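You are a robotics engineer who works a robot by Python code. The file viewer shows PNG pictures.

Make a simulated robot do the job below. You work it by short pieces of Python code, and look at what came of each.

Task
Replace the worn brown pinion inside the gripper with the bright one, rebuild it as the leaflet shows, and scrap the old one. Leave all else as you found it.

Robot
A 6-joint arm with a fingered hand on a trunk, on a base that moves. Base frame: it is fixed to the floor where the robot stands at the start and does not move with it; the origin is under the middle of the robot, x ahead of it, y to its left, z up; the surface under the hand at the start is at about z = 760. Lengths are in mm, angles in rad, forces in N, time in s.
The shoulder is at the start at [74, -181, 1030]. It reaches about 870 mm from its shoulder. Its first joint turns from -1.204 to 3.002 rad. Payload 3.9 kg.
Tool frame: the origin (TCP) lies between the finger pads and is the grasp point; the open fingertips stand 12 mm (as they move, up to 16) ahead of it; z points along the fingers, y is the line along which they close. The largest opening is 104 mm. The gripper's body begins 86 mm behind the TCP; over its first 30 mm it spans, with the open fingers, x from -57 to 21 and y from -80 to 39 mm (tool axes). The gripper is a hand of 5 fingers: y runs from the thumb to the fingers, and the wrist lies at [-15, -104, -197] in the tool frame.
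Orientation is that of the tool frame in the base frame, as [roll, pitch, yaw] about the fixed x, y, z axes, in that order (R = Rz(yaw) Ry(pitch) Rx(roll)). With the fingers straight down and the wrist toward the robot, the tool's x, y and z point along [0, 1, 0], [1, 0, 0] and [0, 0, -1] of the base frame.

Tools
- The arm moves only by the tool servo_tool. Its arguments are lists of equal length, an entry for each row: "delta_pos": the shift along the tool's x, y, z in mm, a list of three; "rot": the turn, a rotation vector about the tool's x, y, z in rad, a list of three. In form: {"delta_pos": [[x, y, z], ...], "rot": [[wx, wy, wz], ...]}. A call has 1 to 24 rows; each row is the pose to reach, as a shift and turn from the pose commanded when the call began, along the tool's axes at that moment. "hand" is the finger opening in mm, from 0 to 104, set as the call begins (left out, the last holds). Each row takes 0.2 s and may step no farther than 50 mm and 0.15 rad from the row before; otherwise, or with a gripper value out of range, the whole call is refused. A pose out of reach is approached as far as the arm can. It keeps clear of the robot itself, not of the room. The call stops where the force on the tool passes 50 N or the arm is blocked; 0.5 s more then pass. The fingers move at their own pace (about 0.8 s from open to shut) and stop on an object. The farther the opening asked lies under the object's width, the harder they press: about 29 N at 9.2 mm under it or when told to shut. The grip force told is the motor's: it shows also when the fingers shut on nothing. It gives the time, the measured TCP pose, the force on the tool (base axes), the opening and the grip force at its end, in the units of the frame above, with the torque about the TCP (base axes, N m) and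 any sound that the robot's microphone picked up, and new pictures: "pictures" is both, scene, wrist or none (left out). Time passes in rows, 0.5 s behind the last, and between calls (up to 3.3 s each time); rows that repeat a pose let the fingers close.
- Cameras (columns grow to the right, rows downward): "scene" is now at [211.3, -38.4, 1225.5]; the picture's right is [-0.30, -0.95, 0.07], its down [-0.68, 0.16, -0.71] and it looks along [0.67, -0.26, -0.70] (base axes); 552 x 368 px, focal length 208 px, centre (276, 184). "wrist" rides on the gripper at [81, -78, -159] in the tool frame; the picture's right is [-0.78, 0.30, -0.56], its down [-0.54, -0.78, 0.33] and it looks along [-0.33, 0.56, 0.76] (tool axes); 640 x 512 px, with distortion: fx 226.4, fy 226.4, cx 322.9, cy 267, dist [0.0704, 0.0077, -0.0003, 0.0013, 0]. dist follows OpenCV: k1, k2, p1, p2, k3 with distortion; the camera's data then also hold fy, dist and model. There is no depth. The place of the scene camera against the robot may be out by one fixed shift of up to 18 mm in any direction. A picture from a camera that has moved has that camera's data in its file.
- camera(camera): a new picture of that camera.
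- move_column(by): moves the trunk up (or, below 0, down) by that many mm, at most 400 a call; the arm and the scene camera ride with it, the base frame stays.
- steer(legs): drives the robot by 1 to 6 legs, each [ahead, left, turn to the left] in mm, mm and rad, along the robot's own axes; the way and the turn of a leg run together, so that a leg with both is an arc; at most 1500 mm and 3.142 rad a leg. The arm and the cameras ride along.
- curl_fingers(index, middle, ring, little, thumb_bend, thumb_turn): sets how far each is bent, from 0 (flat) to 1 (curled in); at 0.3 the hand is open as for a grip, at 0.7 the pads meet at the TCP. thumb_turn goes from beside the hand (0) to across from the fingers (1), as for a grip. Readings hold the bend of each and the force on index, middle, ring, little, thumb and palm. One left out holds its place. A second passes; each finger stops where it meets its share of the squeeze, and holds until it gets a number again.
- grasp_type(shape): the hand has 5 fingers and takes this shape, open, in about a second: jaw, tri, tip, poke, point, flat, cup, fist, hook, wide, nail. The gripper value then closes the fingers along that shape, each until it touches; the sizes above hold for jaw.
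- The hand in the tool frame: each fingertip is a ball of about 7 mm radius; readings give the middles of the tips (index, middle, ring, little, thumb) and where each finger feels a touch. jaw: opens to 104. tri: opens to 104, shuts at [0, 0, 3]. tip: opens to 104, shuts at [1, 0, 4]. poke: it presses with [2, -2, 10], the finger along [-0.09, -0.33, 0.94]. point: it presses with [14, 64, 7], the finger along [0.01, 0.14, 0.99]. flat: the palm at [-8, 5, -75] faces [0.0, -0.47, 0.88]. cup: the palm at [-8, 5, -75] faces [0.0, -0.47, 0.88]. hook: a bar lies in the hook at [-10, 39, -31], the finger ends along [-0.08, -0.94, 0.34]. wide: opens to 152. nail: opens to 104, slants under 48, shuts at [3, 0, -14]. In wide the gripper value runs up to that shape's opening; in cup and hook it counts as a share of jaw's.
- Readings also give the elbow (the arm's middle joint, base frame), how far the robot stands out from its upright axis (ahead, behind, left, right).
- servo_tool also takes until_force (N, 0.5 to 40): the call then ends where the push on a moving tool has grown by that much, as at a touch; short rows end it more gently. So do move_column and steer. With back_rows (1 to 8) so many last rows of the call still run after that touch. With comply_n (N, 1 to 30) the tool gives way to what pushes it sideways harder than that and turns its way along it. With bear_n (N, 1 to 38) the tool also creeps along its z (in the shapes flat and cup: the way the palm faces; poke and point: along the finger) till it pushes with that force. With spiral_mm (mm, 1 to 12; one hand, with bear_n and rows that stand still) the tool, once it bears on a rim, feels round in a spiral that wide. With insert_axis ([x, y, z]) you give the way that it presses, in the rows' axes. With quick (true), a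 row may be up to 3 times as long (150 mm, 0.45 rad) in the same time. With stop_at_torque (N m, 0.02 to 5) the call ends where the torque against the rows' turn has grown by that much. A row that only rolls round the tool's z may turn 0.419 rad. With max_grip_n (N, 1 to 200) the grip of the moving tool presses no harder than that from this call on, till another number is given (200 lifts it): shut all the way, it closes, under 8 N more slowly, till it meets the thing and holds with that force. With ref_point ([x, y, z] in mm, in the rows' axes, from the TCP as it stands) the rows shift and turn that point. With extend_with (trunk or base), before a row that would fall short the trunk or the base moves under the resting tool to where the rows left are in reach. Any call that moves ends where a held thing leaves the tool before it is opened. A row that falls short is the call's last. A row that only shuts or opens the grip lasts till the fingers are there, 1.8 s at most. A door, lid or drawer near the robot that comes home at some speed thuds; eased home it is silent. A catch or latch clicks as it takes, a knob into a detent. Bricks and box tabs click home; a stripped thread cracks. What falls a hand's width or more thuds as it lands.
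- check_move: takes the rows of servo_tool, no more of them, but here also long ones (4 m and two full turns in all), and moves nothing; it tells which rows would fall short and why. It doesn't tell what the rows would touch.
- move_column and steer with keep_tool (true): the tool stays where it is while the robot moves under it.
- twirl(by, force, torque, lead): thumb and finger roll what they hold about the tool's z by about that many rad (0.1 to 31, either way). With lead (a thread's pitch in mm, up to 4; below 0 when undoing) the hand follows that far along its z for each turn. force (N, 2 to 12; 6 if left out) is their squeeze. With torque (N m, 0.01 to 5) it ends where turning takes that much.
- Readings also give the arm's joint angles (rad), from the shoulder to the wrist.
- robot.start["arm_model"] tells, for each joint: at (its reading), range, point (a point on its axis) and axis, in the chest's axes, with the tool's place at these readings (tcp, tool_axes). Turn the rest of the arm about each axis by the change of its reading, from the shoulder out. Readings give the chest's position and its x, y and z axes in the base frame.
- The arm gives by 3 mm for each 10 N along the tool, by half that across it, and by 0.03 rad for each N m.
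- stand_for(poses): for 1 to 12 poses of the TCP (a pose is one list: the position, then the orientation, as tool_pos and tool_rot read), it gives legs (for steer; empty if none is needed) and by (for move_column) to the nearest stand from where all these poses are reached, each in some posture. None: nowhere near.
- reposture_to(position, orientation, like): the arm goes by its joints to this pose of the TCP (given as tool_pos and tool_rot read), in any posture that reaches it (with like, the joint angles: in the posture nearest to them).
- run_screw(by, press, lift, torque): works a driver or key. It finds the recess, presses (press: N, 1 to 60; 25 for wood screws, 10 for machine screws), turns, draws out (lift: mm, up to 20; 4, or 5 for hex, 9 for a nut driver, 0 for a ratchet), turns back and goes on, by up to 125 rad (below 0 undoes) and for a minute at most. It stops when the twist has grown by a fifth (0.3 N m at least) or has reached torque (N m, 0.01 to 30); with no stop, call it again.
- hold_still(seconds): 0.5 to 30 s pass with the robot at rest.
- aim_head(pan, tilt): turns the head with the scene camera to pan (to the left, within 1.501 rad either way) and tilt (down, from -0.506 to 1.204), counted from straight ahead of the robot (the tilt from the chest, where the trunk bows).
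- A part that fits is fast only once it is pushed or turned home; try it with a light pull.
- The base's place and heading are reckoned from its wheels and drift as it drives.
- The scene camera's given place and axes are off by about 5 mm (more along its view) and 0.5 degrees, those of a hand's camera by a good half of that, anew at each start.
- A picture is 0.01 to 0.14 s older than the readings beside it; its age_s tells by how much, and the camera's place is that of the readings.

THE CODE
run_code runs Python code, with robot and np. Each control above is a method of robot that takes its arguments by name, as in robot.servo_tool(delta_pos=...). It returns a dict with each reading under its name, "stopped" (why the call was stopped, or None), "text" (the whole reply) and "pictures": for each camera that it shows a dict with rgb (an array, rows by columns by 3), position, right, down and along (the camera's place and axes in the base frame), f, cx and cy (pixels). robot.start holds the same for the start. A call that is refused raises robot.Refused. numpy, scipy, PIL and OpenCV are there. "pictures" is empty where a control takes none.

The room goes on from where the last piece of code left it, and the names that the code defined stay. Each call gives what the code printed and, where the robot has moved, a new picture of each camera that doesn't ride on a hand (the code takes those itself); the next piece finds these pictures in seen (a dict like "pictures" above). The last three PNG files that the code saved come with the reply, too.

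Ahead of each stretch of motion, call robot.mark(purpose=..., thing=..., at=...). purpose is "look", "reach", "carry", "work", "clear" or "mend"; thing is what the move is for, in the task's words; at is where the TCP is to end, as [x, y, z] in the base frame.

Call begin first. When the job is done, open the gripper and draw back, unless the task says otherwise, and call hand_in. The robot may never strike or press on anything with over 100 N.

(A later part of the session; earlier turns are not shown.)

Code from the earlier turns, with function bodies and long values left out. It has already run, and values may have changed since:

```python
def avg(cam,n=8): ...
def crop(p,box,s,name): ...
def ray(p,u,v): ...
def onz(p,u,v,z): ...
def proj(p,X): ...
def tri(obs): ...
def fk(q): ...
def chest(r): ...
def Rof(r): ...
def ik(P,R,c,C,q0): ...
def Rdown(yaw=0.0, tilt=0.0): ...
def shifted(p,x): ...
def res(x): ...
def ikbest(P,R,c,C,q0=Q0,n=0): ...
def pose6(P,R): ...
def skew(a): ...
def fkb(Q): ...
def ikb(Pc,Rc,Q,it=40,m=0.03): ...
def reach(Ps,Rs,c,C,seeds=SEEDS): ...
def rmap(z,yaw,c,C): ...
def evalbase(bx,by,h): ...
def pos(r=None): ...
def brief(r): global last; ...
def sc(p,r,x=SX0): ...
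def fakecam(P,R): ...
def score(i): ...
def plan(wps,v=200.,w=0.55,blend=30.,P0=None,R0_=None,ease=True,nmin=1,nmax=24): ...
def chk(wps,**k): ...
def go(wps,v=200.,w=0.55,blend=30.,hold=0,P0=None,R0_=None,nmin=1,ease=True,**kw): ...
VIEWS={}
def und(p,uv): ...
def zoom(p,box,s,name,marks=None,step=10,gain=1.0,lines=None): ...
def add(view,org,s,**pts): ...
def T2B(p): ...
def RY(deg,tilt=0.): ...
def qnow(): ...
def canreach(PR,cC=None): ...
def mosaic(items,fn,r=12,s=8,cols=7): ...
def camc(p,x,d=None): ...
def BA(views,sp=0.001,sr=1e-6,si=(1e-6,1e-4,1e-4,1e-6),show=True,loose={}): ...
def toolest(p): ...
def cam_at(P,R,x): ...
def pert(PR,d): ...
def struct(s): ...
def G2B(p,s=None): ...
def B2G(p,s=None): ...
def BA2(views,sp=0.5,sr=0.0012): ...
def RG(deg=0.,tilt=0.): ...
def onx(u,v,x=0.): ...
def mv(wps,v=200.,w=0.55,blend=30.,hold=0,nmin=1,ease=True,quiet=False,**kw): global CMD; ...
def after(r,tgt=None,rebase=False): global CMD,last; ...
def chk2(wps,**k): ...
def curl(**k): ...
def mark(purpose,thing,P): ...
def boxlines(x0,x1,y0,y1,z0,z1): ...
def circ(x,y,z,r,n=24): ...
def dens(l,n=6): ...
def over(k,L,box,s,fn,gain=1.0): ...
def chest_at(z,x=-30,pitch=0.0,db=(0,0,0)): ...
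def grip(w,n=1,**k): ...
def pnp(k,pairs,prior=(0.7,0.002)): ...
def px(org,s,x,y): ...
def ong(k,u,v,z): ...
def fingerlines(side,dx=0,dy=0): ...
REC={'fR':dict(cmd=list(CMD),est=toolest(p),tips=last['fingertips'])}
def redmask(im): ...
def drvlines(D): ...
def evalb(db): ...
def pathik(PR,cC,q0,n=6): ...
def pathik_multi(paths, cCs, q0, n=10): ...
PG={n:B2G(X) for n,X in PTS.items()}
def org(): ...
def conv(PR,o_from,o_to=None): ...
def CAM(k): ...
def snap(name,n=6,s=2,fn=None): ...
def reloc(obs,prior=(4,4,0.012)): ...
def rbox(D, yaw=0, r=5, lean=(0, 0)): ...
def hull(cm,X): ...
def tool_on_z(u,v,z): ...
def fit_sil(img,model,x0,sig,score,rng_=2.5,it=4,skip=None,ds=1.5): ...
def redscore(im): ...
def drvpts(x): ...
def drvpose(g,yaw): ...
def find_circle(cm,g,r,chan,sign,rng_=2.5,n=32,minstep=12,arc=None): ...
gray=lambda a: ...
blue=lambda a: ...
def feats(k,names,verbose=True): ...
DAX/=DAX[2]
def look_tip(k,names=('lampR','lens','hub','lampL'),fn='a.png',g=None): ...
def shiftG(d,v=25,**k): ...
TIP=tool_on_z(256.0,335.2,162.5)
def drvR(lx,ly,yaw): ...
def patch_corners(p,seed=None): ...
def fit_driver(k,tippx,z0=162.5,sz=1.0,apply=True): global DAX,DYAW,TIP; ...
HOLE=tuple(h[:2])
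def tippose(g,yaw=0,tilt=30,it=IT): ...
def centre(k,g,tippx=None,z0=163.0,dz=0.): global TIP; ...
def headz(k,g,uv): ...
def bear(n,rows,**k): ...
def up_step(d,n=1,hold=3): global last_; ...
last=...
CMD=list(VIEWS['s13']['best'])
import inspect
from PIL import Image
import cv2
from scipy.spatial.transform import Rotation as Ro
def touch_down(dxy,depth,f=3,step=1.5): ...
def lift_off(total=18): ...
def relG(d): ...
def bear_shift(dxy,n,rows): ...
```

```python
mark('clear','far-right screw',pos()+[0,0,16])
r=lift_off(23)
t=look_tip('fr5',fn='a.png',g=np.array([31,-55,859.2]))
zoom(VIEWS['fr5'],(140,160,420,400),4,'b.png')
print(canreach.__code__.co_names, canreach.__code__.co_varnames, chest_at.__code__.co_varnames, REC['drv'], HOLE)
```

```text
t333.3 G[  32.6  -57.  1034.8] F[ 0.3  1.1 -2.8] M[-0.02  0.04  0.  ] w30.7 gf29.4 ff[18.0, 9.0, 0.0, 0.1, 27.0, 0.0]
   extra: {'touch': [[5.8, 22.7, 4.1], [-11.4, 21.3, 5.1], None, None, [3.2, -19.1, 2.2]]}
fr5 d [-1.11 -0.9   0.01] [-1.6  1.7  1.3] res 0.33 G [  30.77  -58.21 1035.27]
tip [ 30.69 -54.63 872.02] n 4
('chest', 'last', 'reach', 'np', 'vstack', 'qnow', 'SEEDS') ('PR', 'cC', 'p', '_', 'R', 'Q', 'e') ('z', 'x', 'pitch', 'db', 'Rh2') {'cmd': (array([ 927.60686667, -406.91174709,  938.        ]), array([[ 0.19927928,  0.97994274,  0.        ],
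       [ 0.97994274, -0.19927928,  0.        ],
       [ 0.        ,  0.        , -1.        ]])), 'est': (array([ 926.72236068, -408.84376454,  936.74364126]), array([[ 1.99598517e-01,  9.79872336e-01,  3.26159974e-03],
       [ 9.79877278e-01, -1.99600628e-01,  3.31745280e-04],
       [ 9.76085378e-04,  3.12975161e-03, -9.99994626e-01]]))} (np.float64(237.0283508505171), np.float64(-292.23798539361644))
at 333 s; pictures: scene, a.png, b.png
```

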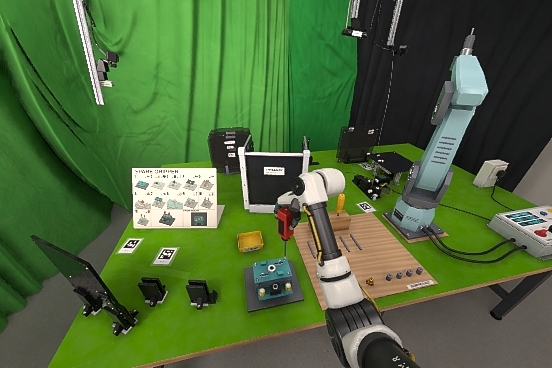

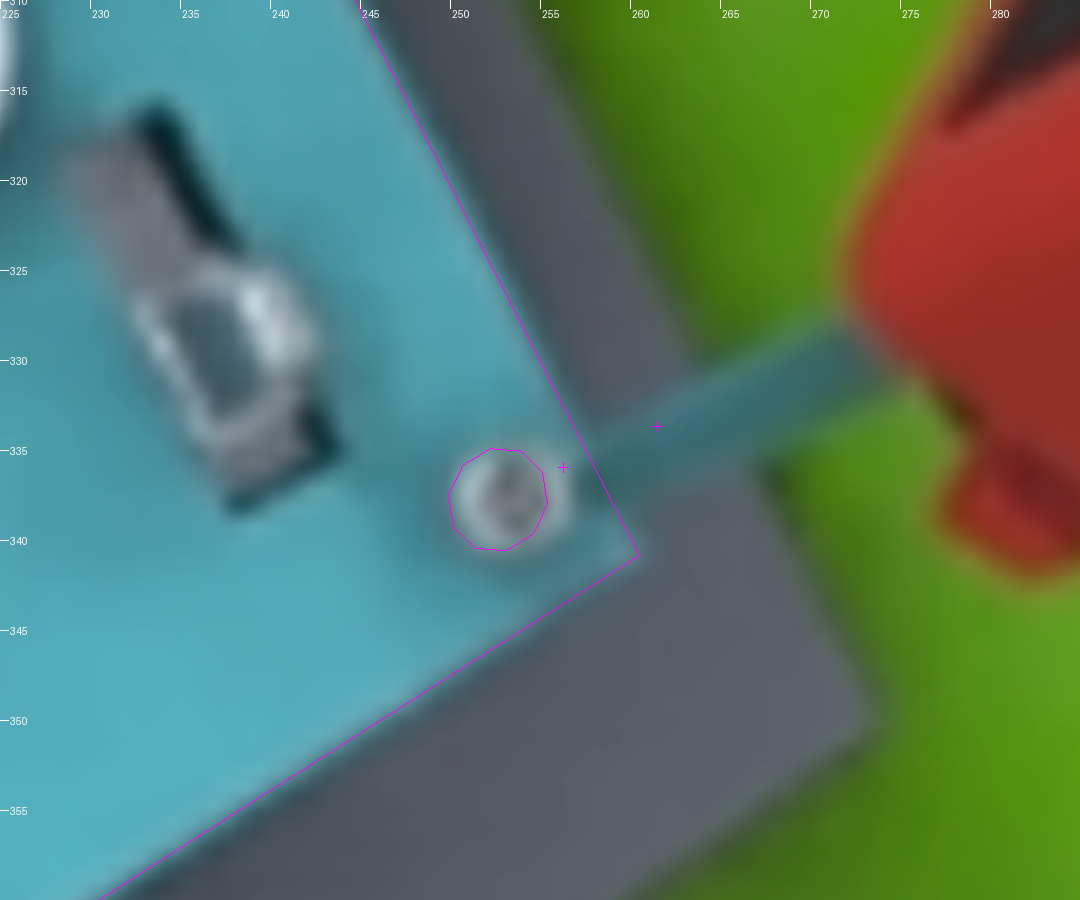

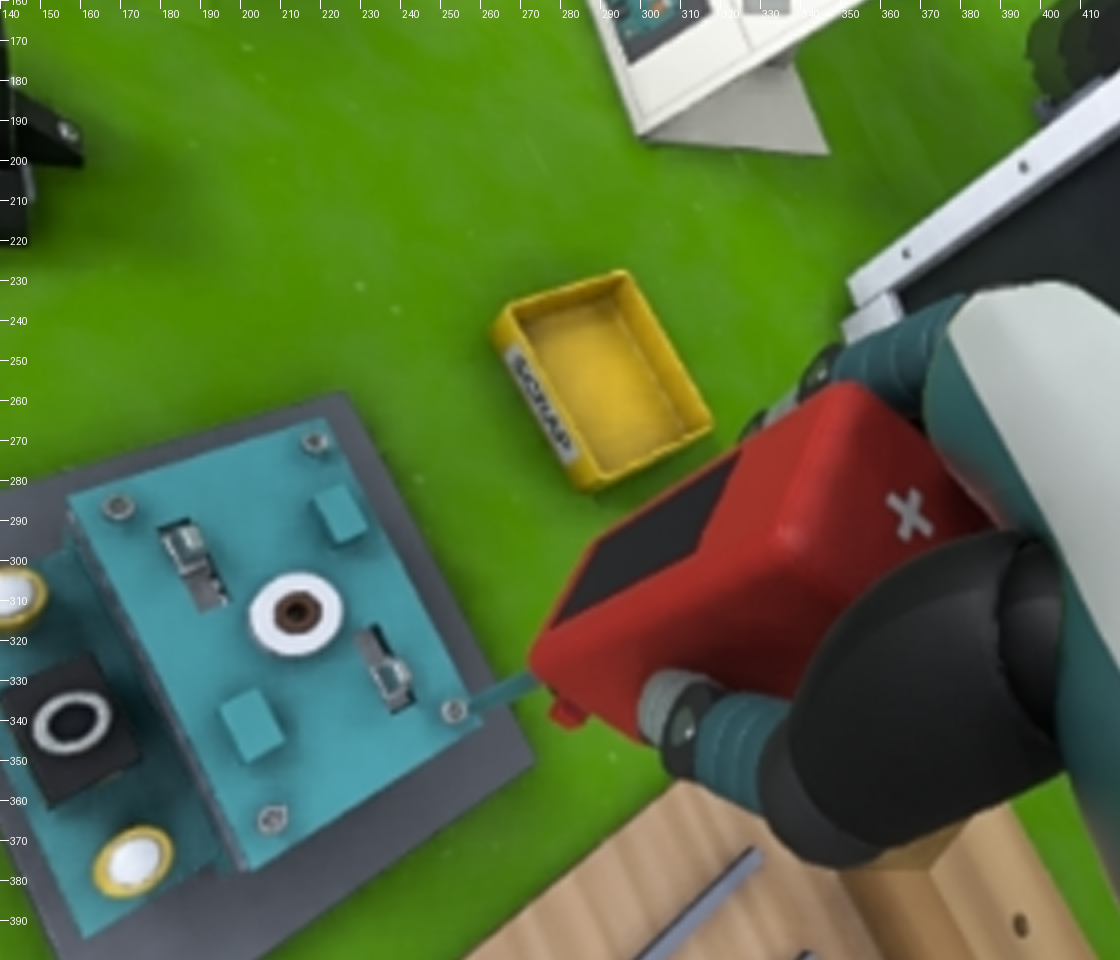

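```python
wp=[drvpose(np.array([45,-110,880.0]),28),drvpose(np.array([88,-306,872.0]),DYAW)]
ok=chk2(wp); print(ok)
if ok:
    mark('carry','electric driver',drvpose(np.array([237,-292,850.0]),DYAW)[0])
    mv(wp,v=220)
    snap('r1',n=8)
    zoom(VIEWS['r1'],(225,310,305,360),14,'a.png',step=5)
    Image.fromarray(np.clip(VIEWS['r1']['rgb'],0,255).astype(np.uint8)).resize((1280,1024),Image.BICUBIC).save('b.png')
print(PG.keys())
```

```text
True
t335.4 G[  86.  -308.7 1037.8] err [0.2 0.4 2.6] [-0. -5.  5.] F[-0.3  0.  -3.8] M[ 0.03 -0.    0.04] w30.7 gf28.8 ff[17.6, 9.6, 0.0, 0.0, 27.3, 0.0]
   extra: {'touch': [[6.0, 23.2, 3.8], [-12.4, 21.9, 5.1], None, None, [2.7, -18.6, 2.0]]}
dict_keys(['ring1', 'ring2', 'newp', 'h1', 'h2', 'h3', 'h4', 'brdNL', 'labA', 'brdFL', 'drvtop', 'riv1', 'riv2', 'lab1', 'lab2', 'lab3', 'lab4', 'rivL1', 'rivL2', 'leafBR', 'rivL0', 'leafTR', 'leafTL', 'leafBL', 'covFL', 'covFR', 'covNR', 'scFL', 'scFR', 'scNR', 'hub', 'jigFR', 'jigNR', 'jigFL', 'padR_FL', 'padR_FR', 'padR_NR', 'padR_NL', 'tabN_FL', 'tabN_FR', 'tabN_NR', 'tabN_NL', 'tabF_FL', 'tabF_NL', 'shelfNR', 'fiR_FL', 'fiR_FR', 'lampR', 'jigNL', 'shelfNL', 'lampL', 'lens', 'covNL', 'scNL', 'padL_NL', 'padL_FL', 'padL_FR', 'padL_NR', 'fiL_NL', 'fiL_NR', 'fiL_FR', 'tabF_NR', 'tabF_FR', 'fiL_FL', 'fiR_NR', 'fiR_NL'])
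at 335 s; pictures: scene, a.png, b.png
```

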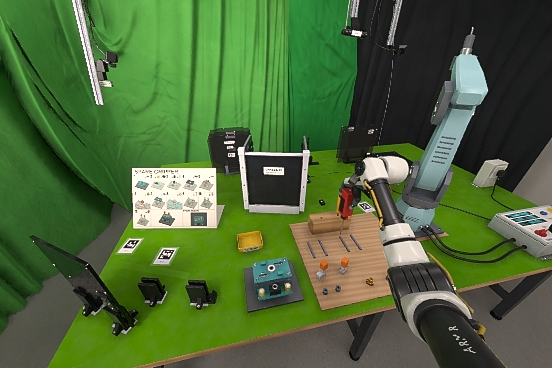

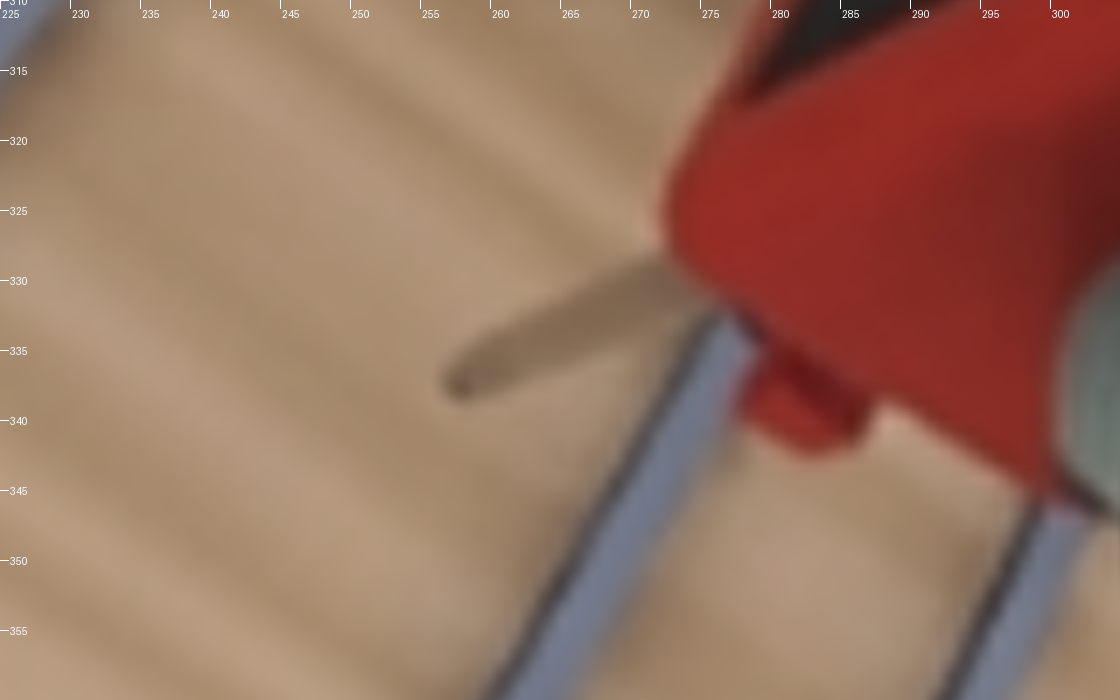

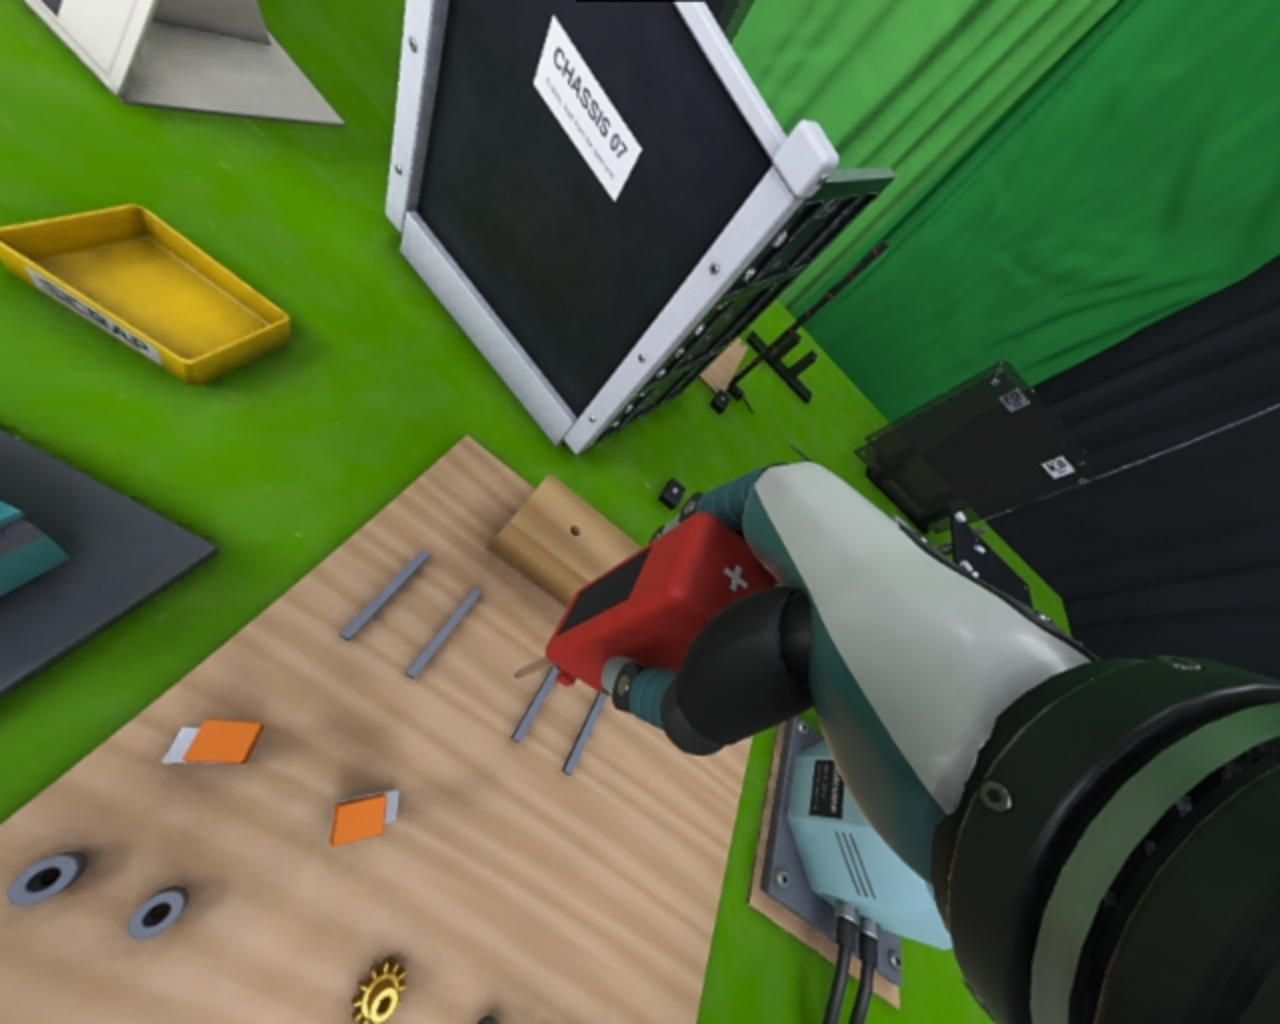

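```python
print(fit_driver('r1',(257.2,337.4),z0=162.6,sz=0.7))
print(TIP,DAX,DYAW)
r=robot.steer(legs=[[150,0,0]])
after(r,None,rebase=True)
snap('r2',n=8)
def show_marks(k,names,fn='b.png',s=2,box=(0,0,640,512)):
    cm=CAM(k)
    M=[]
    for n in names:
        uv=np.ravel(proj(cm,G2B(PG[n])))
        M.append(uv); print(n,np.round(uv,1))
    return M
print(r['text'].split('robot x, y, heading')[1][:40])
Image.fromarray(np.clip(VIEWS['r2']['rgb'],0,255).astype(np.uint8)).resize((1280,1024),Image.BICUBIC).save('b.png')
try:
    M=show_marks('r2',['riv1','riv2','lab1','lab2','lab3','lab4','rivL1','rivL2','brdFL','jigFR','leafBR'])
except Exception as e: print(repr(e))
```

```text
driver tip [ -1.7  -4.4 161.3] lean [-0.029 -0.042] yaw 5.0 res 3.0 tip px [257.3 337.2]
[-1.67931625e+00 -4.38878162e+00  1.61299479e+02 -2.85028370e-02
 -4.21793645e-02  8.79846684e-02]
[ -1.67931625  -4.38878162 161.29947915] [-0.02850284 -0.04217936  1.        ] 5.041150163644022
t337.7 G[ 234.6 -292.6 1036.5] F[ 1.4 -0.2 -3. ] M[-0.02  0.02 -0.02] w30.7 gf28.8 ff[17.6, 9.6, 0.1, 0.0, 27.3, 0.1]
   extra: {'touch': [[6.1, 22.6, 4.3], [-12.4, 21.1, 5.0], None, None, [1.8, -19.0, 1.9]]}
: [368.6, 134.9, -0.102]
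stands out: [66
riv1 [330.9 189.4]
riv2 [291.  232.3]
lab1 [220.9  24.8]
lab2 [283.5 112.2]
lab3 [270.3 140.7]
lab4 [213.1  65.6]
rivL1 [137.8  37.5]
rivL2 [143.8 110.3]
brdFL [187.3 271.1]
jigFR [-47.2 396.2]
leafBR [-66.1  60.8]
at 338 s; pictures: scene, b.png
```

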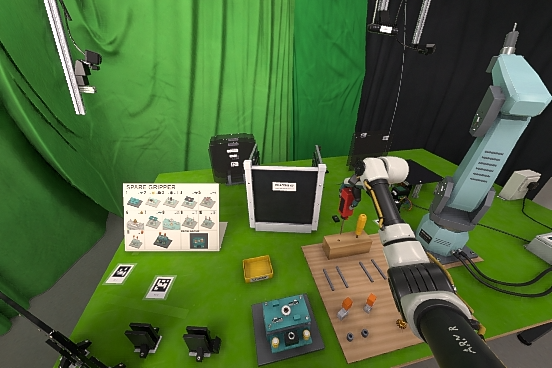

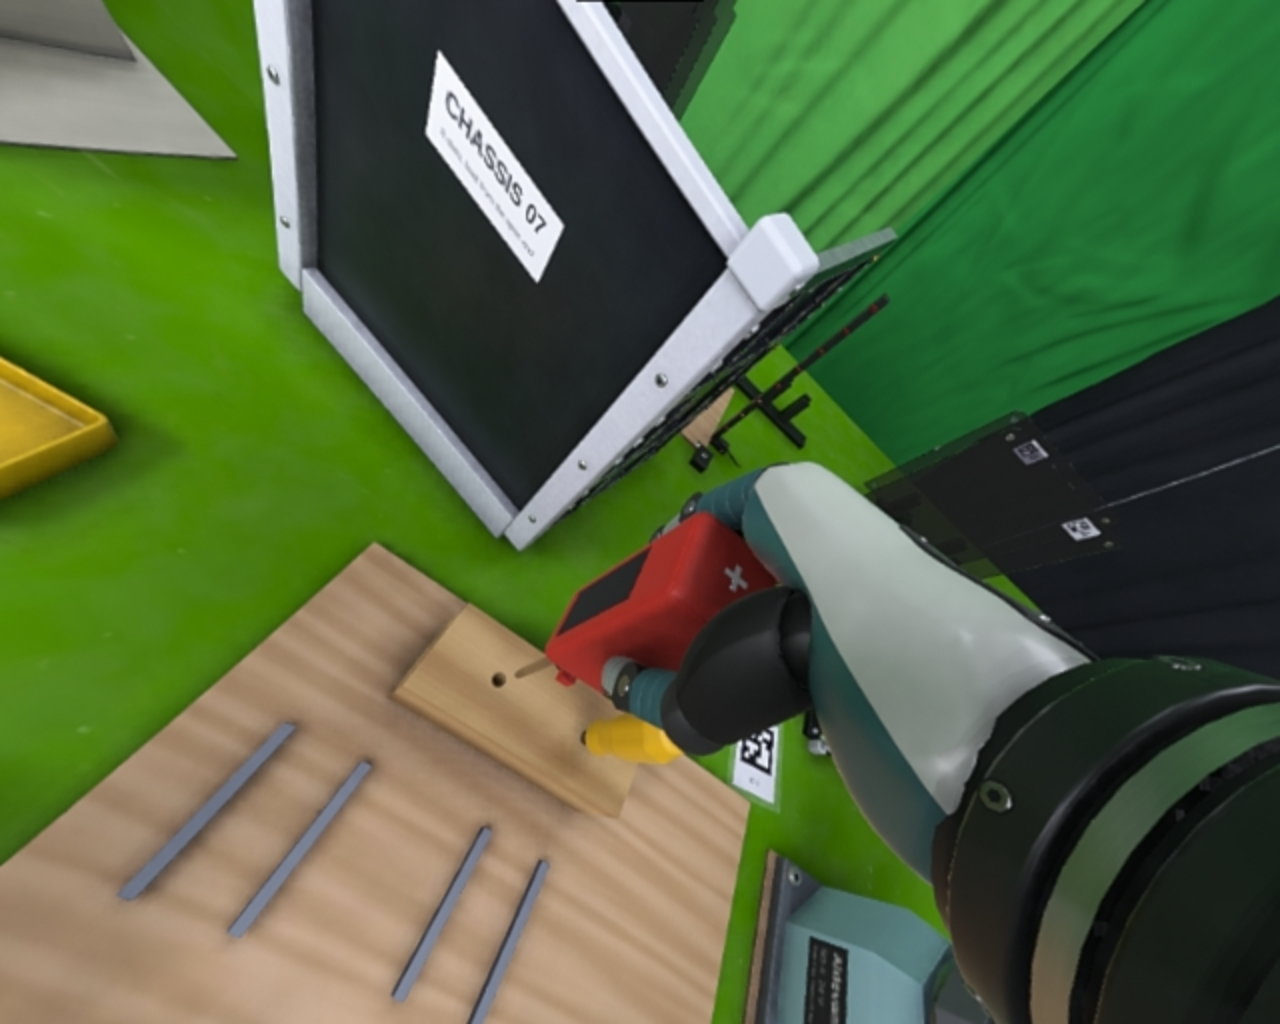

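```python
from scipy import ndimage as ndi
def darkblob(k,uv,rad=4):
    g=VIEWS[k]['rgb'].astype(float).mean(2)
    u,v=int(round(uv[0])),int(round(uv[1]))
    w=g[v-rad:v+rad+1,u-rad:u+rad+1]
    bg=np.median(np.r_[w[0],w[-1],w[:,0],w[:,-1]])
    m=np.clip(bg-w-0.25*(bg-w.min()),0,None)
    yy,xx=np.mgrid[v-rad:v+rad+1,u-rad:u+rad+1]
    return np.array([(m*xx).sum()/m.sum(),(m*yy).sum()/m.sum()])
h=darkblob('r2',(249.3,339.5),5); print(h, ong('r2',h[0],h[1],837.8))
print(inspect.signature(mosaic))
names=['riv1','riv2','lab1','lab2','lab3','lab4','rivL1','rivL2','brdFL']
def tilesheet(k,pts,fn,half=8,s=16,cols=5):
    im=np.clip(VIEWS[k]['rgb'],0,255).astype(np.uint8); T=[]
    for n,uv in pts:
        M=np.array([[s,0,half*s-uv[0]*s],[0,s,half*s-uv[1]*s]],float)
        c=cv2.warpAffine(im,M,(2*half*s,2*half*s),flags=cv2.INTER_CUBIC)
        cv2.drawMarker(c,(half*s,half*s),(255,0,255),cv2.MARKER_CROSS,12,1)
        cv2.putText(c,'%s %.1f %.1f'%(n,uv[0],uv[1]),(3,14),0,0.45,(255,255,0),1)
        T.append(c)
    while len(T)%cols: T.append(np.zeros_like(T[0]))
    Image.fromarray(np.vstack([np.hstack(T[i:i+cols]) for i in range(0,len(T),cols)])).save(fn)
tilesheet('r2',[(n,np.ravel(proj(CAM('r2'),G2B(PG[n])))) for n in names]+[('hole',np.ravel(proj(CAM('r2'),G2B(np.array([HOLE[0],HOLE[1],837.8])))))],'a.png')
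```

```text
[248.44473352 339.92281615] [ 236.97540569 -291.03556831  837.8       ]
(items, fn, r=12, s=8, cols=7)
at 338 s; pictures: a.png
```

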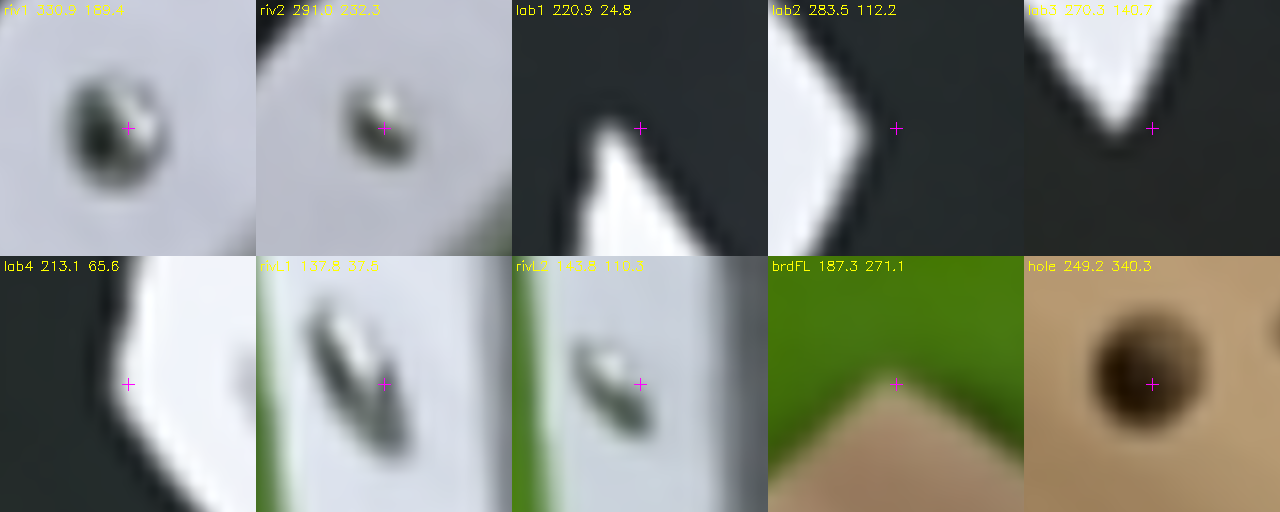

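```python
hg=ong('r2',249.0,339.6,837.8); print(hg)
V=VIEWS['r2']; Pm,Rm_=V['tool']
print('meas',B2G(Pm),'cmd',B2G(CMD[0]))
wp=[drvpose(np.array([hg[0],hg[1],850.0]),DYAW),drvpose(np.array([hg[0],hg[1],843.0]),DYAW)]
mark('carry','electric driver',drvpose(np.array([hg[0],hg[1],773.0]),DYAW)[0])
mv(wp,v=120,blend=4)
snap('r3',n=6)
h=darkblob('r3',np.ravel(proj(CAM('r3'),G2B(hg))),5)
Pm,Rm_=VIEWS['r3']['tool']
print('tip',B2G(Pm+Rm_@TIP))
zoom(VIEWS['r3'],(235,315,285,355),20,'a.png',step=5)
```

```text
[ 237.76997124 -291.48064408  837.8       ]
meas [ 234.57332983 -292.59943424 1036.5       ] cmd [ 234.57332983 -292.59943424 1036.5       ]
t339.5 G[ 235.  -292.9 1004. ] err [-0.6  1.7 -0.3] [-2. -2. -0.] F[ 0.   0.  -3.6] M[-0.01 -0.02  0.  ] w30.7 gf29.0 ff[17.7, 9.3, 0.0, 0.1, 27.0, 0.0]
   extra: {'touch': [[6.5, 22.9, 3.9], [-12.0, 22.4, 4.8], None, None, [1.6, -19.6, 1.4]]}
tip [ 237.45774258 -290.17344388  842.6733705 ]
at 340 s; pictures: scene, a.png
```

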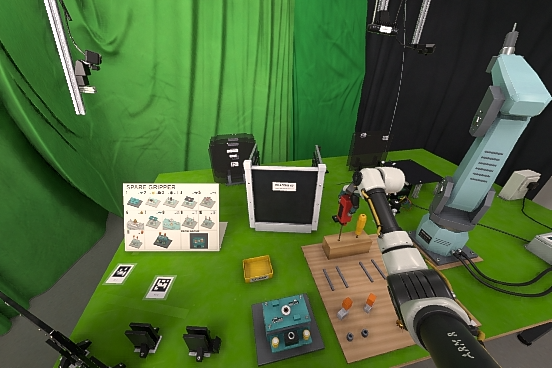

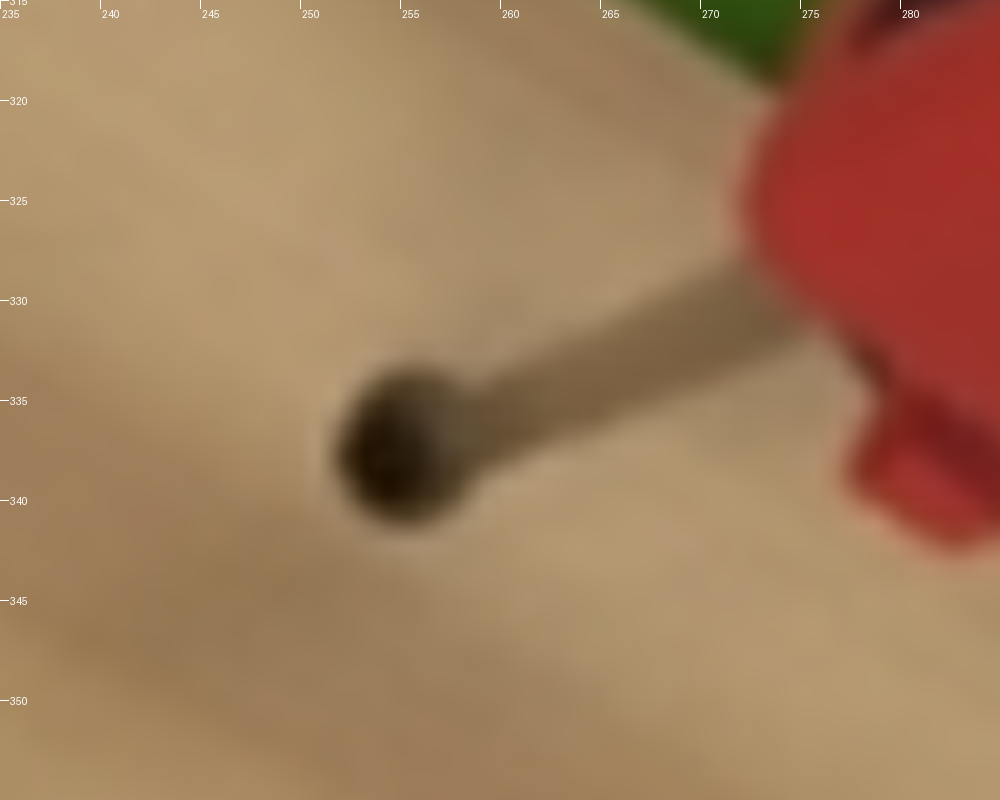

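```python
print(np.round(RG(0,0),3), np.round(RG(0,-30),3), np.round(RG(90,0),3),sep='\n')
RGB_=np.column_stack([G2B(np.eye(3)[i])-G2B(np.zeros(3)) for i in range(3)])  # G->B rotation
print(np.round(RGB_.T@RG(0,-30),3))
import time
t0=time.time()
print(canreach([(G2B(np.array([237,-292,936.])),RG(0))]), time.time()-t0)
print(canreach([(G2B(np.array([237,-292,936.])),RG(90))]), time.time()-t0)
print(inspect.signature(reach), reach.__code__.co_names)
print([ (j['range']) for j in robot.start['arm_model']['joints']] if 'joints' in robot.start['arm_model'] else robot.start['arm_model'])
for n in ['riv1','riv2','rivL1','rivL2','lab1','lab3','drvtop']: print(n,np.round(PG[n],0))
```

```text
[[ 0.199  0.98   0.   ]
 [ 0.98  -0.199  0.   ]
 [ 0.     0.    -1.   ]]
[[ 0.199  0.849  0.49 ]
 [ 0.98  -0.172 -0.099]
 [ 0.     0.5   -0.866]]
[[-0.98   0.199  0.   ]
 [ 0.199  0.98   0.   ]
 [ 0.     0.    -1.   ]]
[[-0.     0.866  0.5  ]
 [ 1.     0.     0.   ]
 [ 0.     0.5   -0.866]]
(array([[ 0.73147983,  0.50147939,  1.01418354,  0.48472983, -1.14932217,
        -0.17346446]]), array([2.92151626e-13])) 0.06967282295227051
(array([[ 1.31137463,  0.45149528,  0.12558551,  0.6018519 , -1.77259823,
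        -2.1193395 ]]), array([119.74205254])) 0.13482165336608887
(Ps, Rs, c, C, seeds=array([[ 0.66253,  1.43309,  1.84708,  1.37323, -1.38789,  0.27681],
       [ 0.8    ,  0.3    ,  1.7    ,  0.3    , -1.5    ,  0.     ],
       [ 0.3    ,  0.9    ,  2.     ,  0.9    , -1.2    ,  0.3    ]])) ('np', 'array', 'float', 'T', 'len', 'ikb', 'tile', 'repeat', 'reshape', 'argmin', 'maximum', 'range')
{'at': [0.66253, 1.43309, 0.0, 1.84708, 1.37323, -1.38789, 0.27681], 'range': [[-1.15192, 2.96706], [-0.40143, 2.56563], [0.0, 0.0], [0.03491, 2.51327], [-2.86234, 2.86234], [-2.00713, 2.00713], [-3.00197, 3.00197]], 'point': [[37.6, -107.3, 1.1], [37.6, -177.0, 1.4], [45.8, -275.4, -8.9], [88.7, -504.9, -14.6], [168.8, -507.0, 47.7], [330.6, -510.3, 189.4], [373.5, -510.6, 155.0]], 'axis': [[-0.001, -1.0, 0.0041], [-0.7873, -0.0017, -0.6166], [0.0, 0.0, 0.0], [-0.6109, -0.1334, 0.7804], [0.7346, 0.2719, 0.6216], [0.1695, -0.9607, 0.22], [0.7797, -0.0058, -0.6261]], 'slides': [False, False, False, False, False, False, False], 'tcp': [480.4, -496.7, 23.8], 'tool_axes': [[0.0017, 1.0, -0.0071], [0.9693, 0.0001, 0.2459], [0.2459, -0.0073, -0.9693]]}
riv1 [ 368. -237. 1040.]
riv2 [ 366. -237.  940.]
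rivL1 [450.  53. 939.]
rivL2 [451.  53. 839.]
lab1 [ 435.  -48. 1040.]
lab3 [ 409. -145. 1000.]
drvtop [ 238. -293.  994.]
at 340 s; pictures: none, as the robot has not moved
```

```python
def hand_caps(w=104.,shape='jaw'):
    h=w/2+7
    tips={'index':np.array([6,h,3.3]),'middle':np.array([-11,h,4.]),'ring':np.array([-28,h+1,0.]),'little':np.array([-43,h-2,-19.]),'thumb':np.array([0,-h-1,2.])}
    mcp={'index':np.array([11,27,-76.]),'middle':np.array([-9,27,-76.]),'ring':np.array([-29,25,-78.]),'little':np.array([-47,22,-84.])}
    C=[]
    for n in mcp:
        t=tips[n]; m=mcp[n]
        pip=np.array([(t[0]+m[0])/2, 45+0.32*h, -45. if n!='little' else -56.])
        dip=t+0.45*(pip-t)+np.array([0,3,0])
        C+= [(n,t,dip,7.5),(n+'2',dip,pip,9),(n+'3',pip,m,10.5)]
    t=tips['thumb']; a=np.array([4,-30-0.45*h,-45.]); b=np.array([6,-42,-100.])
    C+=[('thumb',t,t+0.5*(a-t),8),('thumb2',t+0.5*(a-t),a,11),('thumb3',a,b,17)]
    for x in (-45,-27,-9,9):
        C.append(('palm',np.array([x,22,-82.]),np.array([x,-62,-128.]),13))
    C.append(('wrist',np.array([-15,-60,-150.]),np.array([-15,-104,-197.]),42))
    C.append(('cam',np.array([81,-78,-159.]),np.array([40,-90,-180.]),32))
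    pts=[];rad=[];nm=[]
    for n,a,b,r_ in C:
        k=max(2,int(np.linalg.norm(b-a)/7)+1)
        for s in np.linspace(0,1,k): pts.append(a+s*(b-a)); rad.append(r_); nm.append(n)
    return tips,np.array(pts),np.array(rad),np.array(nm)
def sd_box(P,c,hs,yaw=0):
    d=P-np.array(c); ca,sa=np.cos(np.radians(yaw)),np.sin(np.radians(yaw))
    d=np.stack([ca*d[...,0]+sa*d[...,1],-sa*d[...,0]+ca*d[...,1],d[...,2]],-1)
    q=np.abs(d)-np.array(hs)
    return np.linalg.norm(np.maximum(q,0),axis=-1)+np.minimum(q.max(-1),0)
def sd_cyl(P,c,r_,z0,z1):
    q=np.stack([np.hypot(P[...,0]-c[0],P[...,1]-c[1])-r_,np.abs(P[...,2]-(z0+z1)/2)-(z1-z0)/2],-1)
    return np.linalg.norm(np.maximum(q,0),axis=-1)+np.minimum(q.max(-1),0)
def RG3(yaw,tilt,roll):
    # roll about the tool's y after yaw and tilt; roll>0 leans the wrist to the left
    return RG(yaw,tilt)@Ro.from_rotvec([0,np.radians(-roll),0]).as_matrix()
print(np.round(RGB_.T@RG3(0,0,45),2))
def obst(P,dy):
    D={'drv':sd_box(P,(237,-292.2,939.5),(20,20,54.5),dy),'nose':sd_cyl(P,(237,-292.2),12,838,885),
       'yel':sd_cyl(P,(244,-377),18,838,957),'blk':sd_box(P,(240,-335,800),(32,85,38)),
       'chs':sd_box(P,(460,-130,930),(100,130,170),15.8),'tab':P[...,2]-773}
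    return D
rng=np.random.default_rng(0)
res={}
for dy in (0,30,45):
    u=np.array([np.cos(np.radians(dy)),np.sin(np.radians(dy)),0])
    out=[]
    for w in (104,70,30):
        tips,pts,rad,nm=hand_caps(w)
        for f in tips:
            for _ in range(2500):
                y,t,ro=rng.uniform(-60,60),rng.uniform(-75,35),rng.uniform(-85,85)
                R=RGB_.T@RG3(y,t,ro)
                cl=1e9
                for s in (39,29):
                    tp=np.array([237,-292.2,875.5])+u*s
                    P=tp+(pts-tips[f])@R.T
                    D=obst(P,dy)
                    dd=np.min([v for v in D.values()],axis=0)-rad
                    dd=dd+np.where(nm==f,6,0)
                    cl=min(cl,dd.min())
                if cl>3: out.append((cl,w,f,y,t,ro))
    good=[]
    for cl,w,f,y,t,ro in sorted(out,reverse=True)[:6000:12]:
        tips,_,_,_=hand_caps(w); R=RG3(y,t,ro)
        Pb=G2B(np.array([237,-292.2,875.5])+u*39)-R@tips[f]
        Q,e=canreach([(Pb,R)])
        if e[0]<0.5: good.append((round(cl,1),w,f,round(y),round(t),round(ro),np.round(Q[0],2)))
    res[dy]=good
    print(dy,len(out),len(good))
    for g in sorted(good,key=lambda g:abs(g[3])+abs(g[4])+abs(g[5]))[:12]: print('  ',g)
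```

```text
[[-0.    1.    0.  ]
 [ 0.71  0.   -0.71]
 [-0.71  0.   -0.71]]
0 565 6
   (np.float64(3.0), 70, 'middle', -4, 5, 60, array([ 0.74,  0.15,  0.45, -1.16, -0.83,  0.37]))
   (np.float64(3.7), 70, 'ring', 12, 19, 40, array([ 0.73,  0.23,  0.77, -0.32, -0.99, -0.46]))
   (np.float64(5.8), 70, 'middle', -7, 16, 50, array([ 0.98,  0.16,  0.2 , -0.85, -0.9 ,  0.15]))
   (np.float64(4.9), 104, 'middle', 6, 11, 66, array([ 0.55,  0.18,  0.77, -1.03, -0.79, -0.  ]))
   (np.float64(6.4), 104, 'index', 8, 32, 48, array([ 1.01,  0.2 ,  0.34, -0.56, -1.03, -0.46]))
   (np.float64(7.6), 104, 'index', -2, 23, 74, array([ 0.77,  0.14,  0.47, -1.14, -0.94, -0.07]))
30 774 20
   (np.float64(3.1), 104, 'ring', -6, 16, 32, array([ 0.77,  0.17,  0.76, -0.39, -1.17, -0.07]))
   (np.float64(8.0), 104, 'ring', 7, 27, 33, array([ 0.85,  0.2 ,  0.69, -0.29, -1.23, -0.41]))
   (np.float64(4.1), 70, 'middle', 20, 13, 45, array([ 0.56,  0.25,  1.03, -0.26, -0.9 , -0.57]))
   (np.float64(3.9), 104, 'middle', 16, 13, 50, array([ 0.5 ,  0.22,  1.08, -0.42, -0.91, -0.46]))
   (np.float64(4.5), 70, 'middle', -1, 10, 75, array([ 0.72,  0.12,  0.36, -1.46, -0.86,  0.41]))
   (np.float64(4.0), 104, 'middle', -6, 16, 65, array([ 0.74,  0.1 ,  0.52, -1.07, -1.01,  0.09]))
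   (np.float64(4.2), 104, 'index', 17, 20, 59, array([ 0.55,  0.21,  1.  , -0.55, -0.91, -0.58]))
   (np.float64(3.9), 104, 'index', 14, 18, 66, array([ 0.52,  0.18,  0.96, -0.78, -0.83, -0.4 ]))
   (np.float64(8.3), 70, 'middle', 12, 31, 57, array([ 0.79,  0.14,  0.6 , -0.68, -0.99, -0.5 ]))
   (np.float64(5.8), 70, 'middle', 14, 12, 74, array([ 0.5 ,  0.18,  0.77, -1.22, -0.64,  0.04]))
   (np.float64(4.5), 70, 'middle', 12, 5, 84, array([ 0.53,  0.21,  0.54, -1.81, -0.68,  0.64]))
   (np.float64(3.2), 70, 'ring', 43, 23, 35, array([ 0.64,  0.34,  1.02,  0.17, -1.1 , -1.13]))
45 1033 40
   (np.float64(5.5), 70, 'thumb', -3, -18, 42, array([ 0.82,  0.21,  0.34, -1.32, -0.5 ,  0.94]))
   (np.float64(7.4), 104, 'ring', 7, 27, 35, array([ 0.81,  0.18,  0.75, -0.34, -1.26, -0.4 ]))
   (np.float64(4.7), 30, 'little', -26, -25, 22, array([ 0.77,  0.16,  0.28, -1.41, -0.64,  1.5 ]))
   (np.float64(4.0), 30, 'ring', 17, 12, 46, array([ 0.59,  0.18,  0.91, -0.43, -0.83, -0.41]))
   (np.float64(8.6), 104, 'ring', 12, 30, 35, array([ 0.8 ,  0.19,  0.78, -0.3 , -1.27, -0.52]))
   (np.float64(8.8), 70, 'ring', 16, 33, 29, array([ 1.04,  0.2 ,  0.34, -0.25, -1.15, -0.56]))
   (np.float64(3.2), 70, 'ring', 3, 24, 55, array([ 0.75,  0.11,  0.6 , -0.77, -1.02, -0.22]))
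   (np.float64(5.2), 70, 'ring', 24, 17, 44, array([ 0.53,  0.23,  1.08, -0.23, -0.96, -0.66]))
   (np.float64(6.1), 104, 'ring', 30, 18, 38, array([ 0.51,  0.32,  1.19,  0.02, -1.1 , -0.82]))
   (np.float64(3.1), 70, 'thumb', 21, -6, 60, array([ 0.69,  0.23,  0.48, -1.46, -0.32,  0.61]))
   (np.float64(3.5), 104, 'thumb', 16, -24, 48, array([ 0.65,  0.3 ,  0.55, -1.73, -0.22,  1.26]))
   (np.float64(7.1), 70, 'ring', 8, 34, 50, array([ 0.87,  0.12,  0.49, -0.62, -1.09, -0.43]))
at 340 s; pictures: none, as the robot has not moved
```

```python
mark('carry','electric driver',G2B(np.array([235,-294,935.0])))
mv([(relG([0,-0.6,-6]),CMD[1].copy()),(relG([0,-0.6,-58]),CMD[1].copy())],v=110,blend=3)
if not last['stopped'] and abs(last['force'][2]+3.2)<3:
    r=touch_down((0,0),18,f=4,step=3)
```

```text
t340.8 G[ 236.1 -293.1  947.8] err [0.5 2.1 1.5] [ 1. -2.  2.] F[ 0.  -0.1 -3.3] M[-0.03  0.01 -0.03] w30.7 gf28.9 ff[17.7, 9.1, 0.1, 0.1, 27.1, 0.0]
   extra: {'touch': [[6.5, 23.5, 4.0], [-12.5, 22.9, 5.1], None, None, [1.8, -19.3, 2.1]]}
t342.5 G[ 236.  -293.1  936.8] F[-0.1 -0.7 -0.3] M[ 0.01  0.08 -0.01] w30.7 gf29.4 ff[18.0, 9.0, 0.0, 0.0, 27.3, 0.1]  STOPPED: stopped in row 6: the force on the tool changed by as much as was asked; the commanded pose now lies on the row's line, as far along as the tool got
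   extra: {'touch': [[6.5, 22.7, 3.4], [-12.5, 22.0, 5.1], None, None, [2.7, -19.0, 1.8]], 'stopped in row 6': "the force on the tool changed by as much as was asked; the commanded pose now lies on the row's line, as far along as the tool got"}
at 343 s; pictures: scene
```

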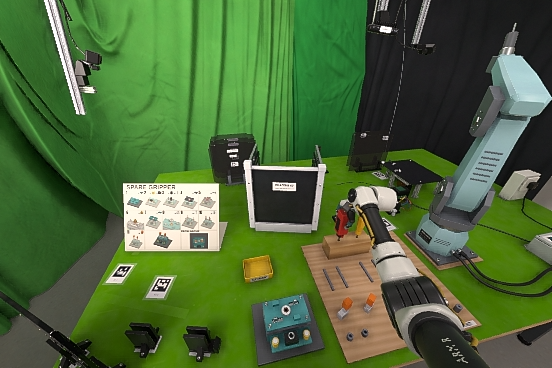

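```python
def sub(k,gc,half,s):
    V=VIEWS[k]; cm=CAM(k)
    uv=np.ravel(proj(cm,G2B(np.array(gc,float))))
    return uv
for k in ['W0','W1','W2','g1','g2','g3','t','f1','f2','f3','fR_open','fR_up','fL_pre','fL_open','fL_up','t2','fL_rel','fR_rel']:
    try:
        cm=CAM(k); V=VIEWS[k]
        print(k, np.round(B2G(np.array(V['position'])),0), np.round(sub(k,(0,0,850),0,0),0))
    except Exception as e: print(k,repr(e))
T=[]
for k in ['g1','g2','g3','f1']:
    uv=sub(k,(0,0,835),0,0); im=np.clip(VIEWS[k]['rgb'],0,255).astype(np.uint8)
    s=4
    M=np.array([[s,0,400-uv[0]*s],[0,s,350-uv[1]*s]],float)
    c=cv2.warpAffine(im,M,(800,700),flags=cv2.INTER_CUBIC); cv2.putText(c,k,(5,25),0,0.9,(255,255,0),2); T.append(c)
Image.fromarray(np.vstack([np.hstack(T[:2]),np.hstack(T[2:])])).save('a.png')
```

```text
W0 KeyError('tool')
W1 [ -91. -232. 1098.] [-86.  82.]
W2 [ -91. -233. 1246.] [ 24. 205.]
g1 [ -43.  -40. 1226.] [ 72. 348.]
g2 [ -84.  -60. 1144.] [244. 304.]
g3 [ -70.   39. 1128.] [238. 317.]
t [-143.   68. 1178.] [289. 361.]
f1 [ -65.   46. 1048.] [268. 310.]
f2 [ -70.   45. 1038.] [273. 303.]
f3 [ -65. -114. 1108.] [279. 297.]
fR_open [ -65. -114. 1035.] [310. 280.]
fR_up [ -71. -112. 1063.] [299. 291.]
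fL_pre [ -84.  -42. 1111.] [266. 360.]
fL_open [ -83.  -43. 1036.] [297. 358.]
fL_up [ -82.  -43. 1063.] [284. 358.]
t2 [-111. -153.  955.] [197.  31.]
fL_rel [-111. -155.  949.] [197.  17.]
fR_rel [-111. -249.  947.] [  43. -226.]
at 343 s; pictures: a.png
```

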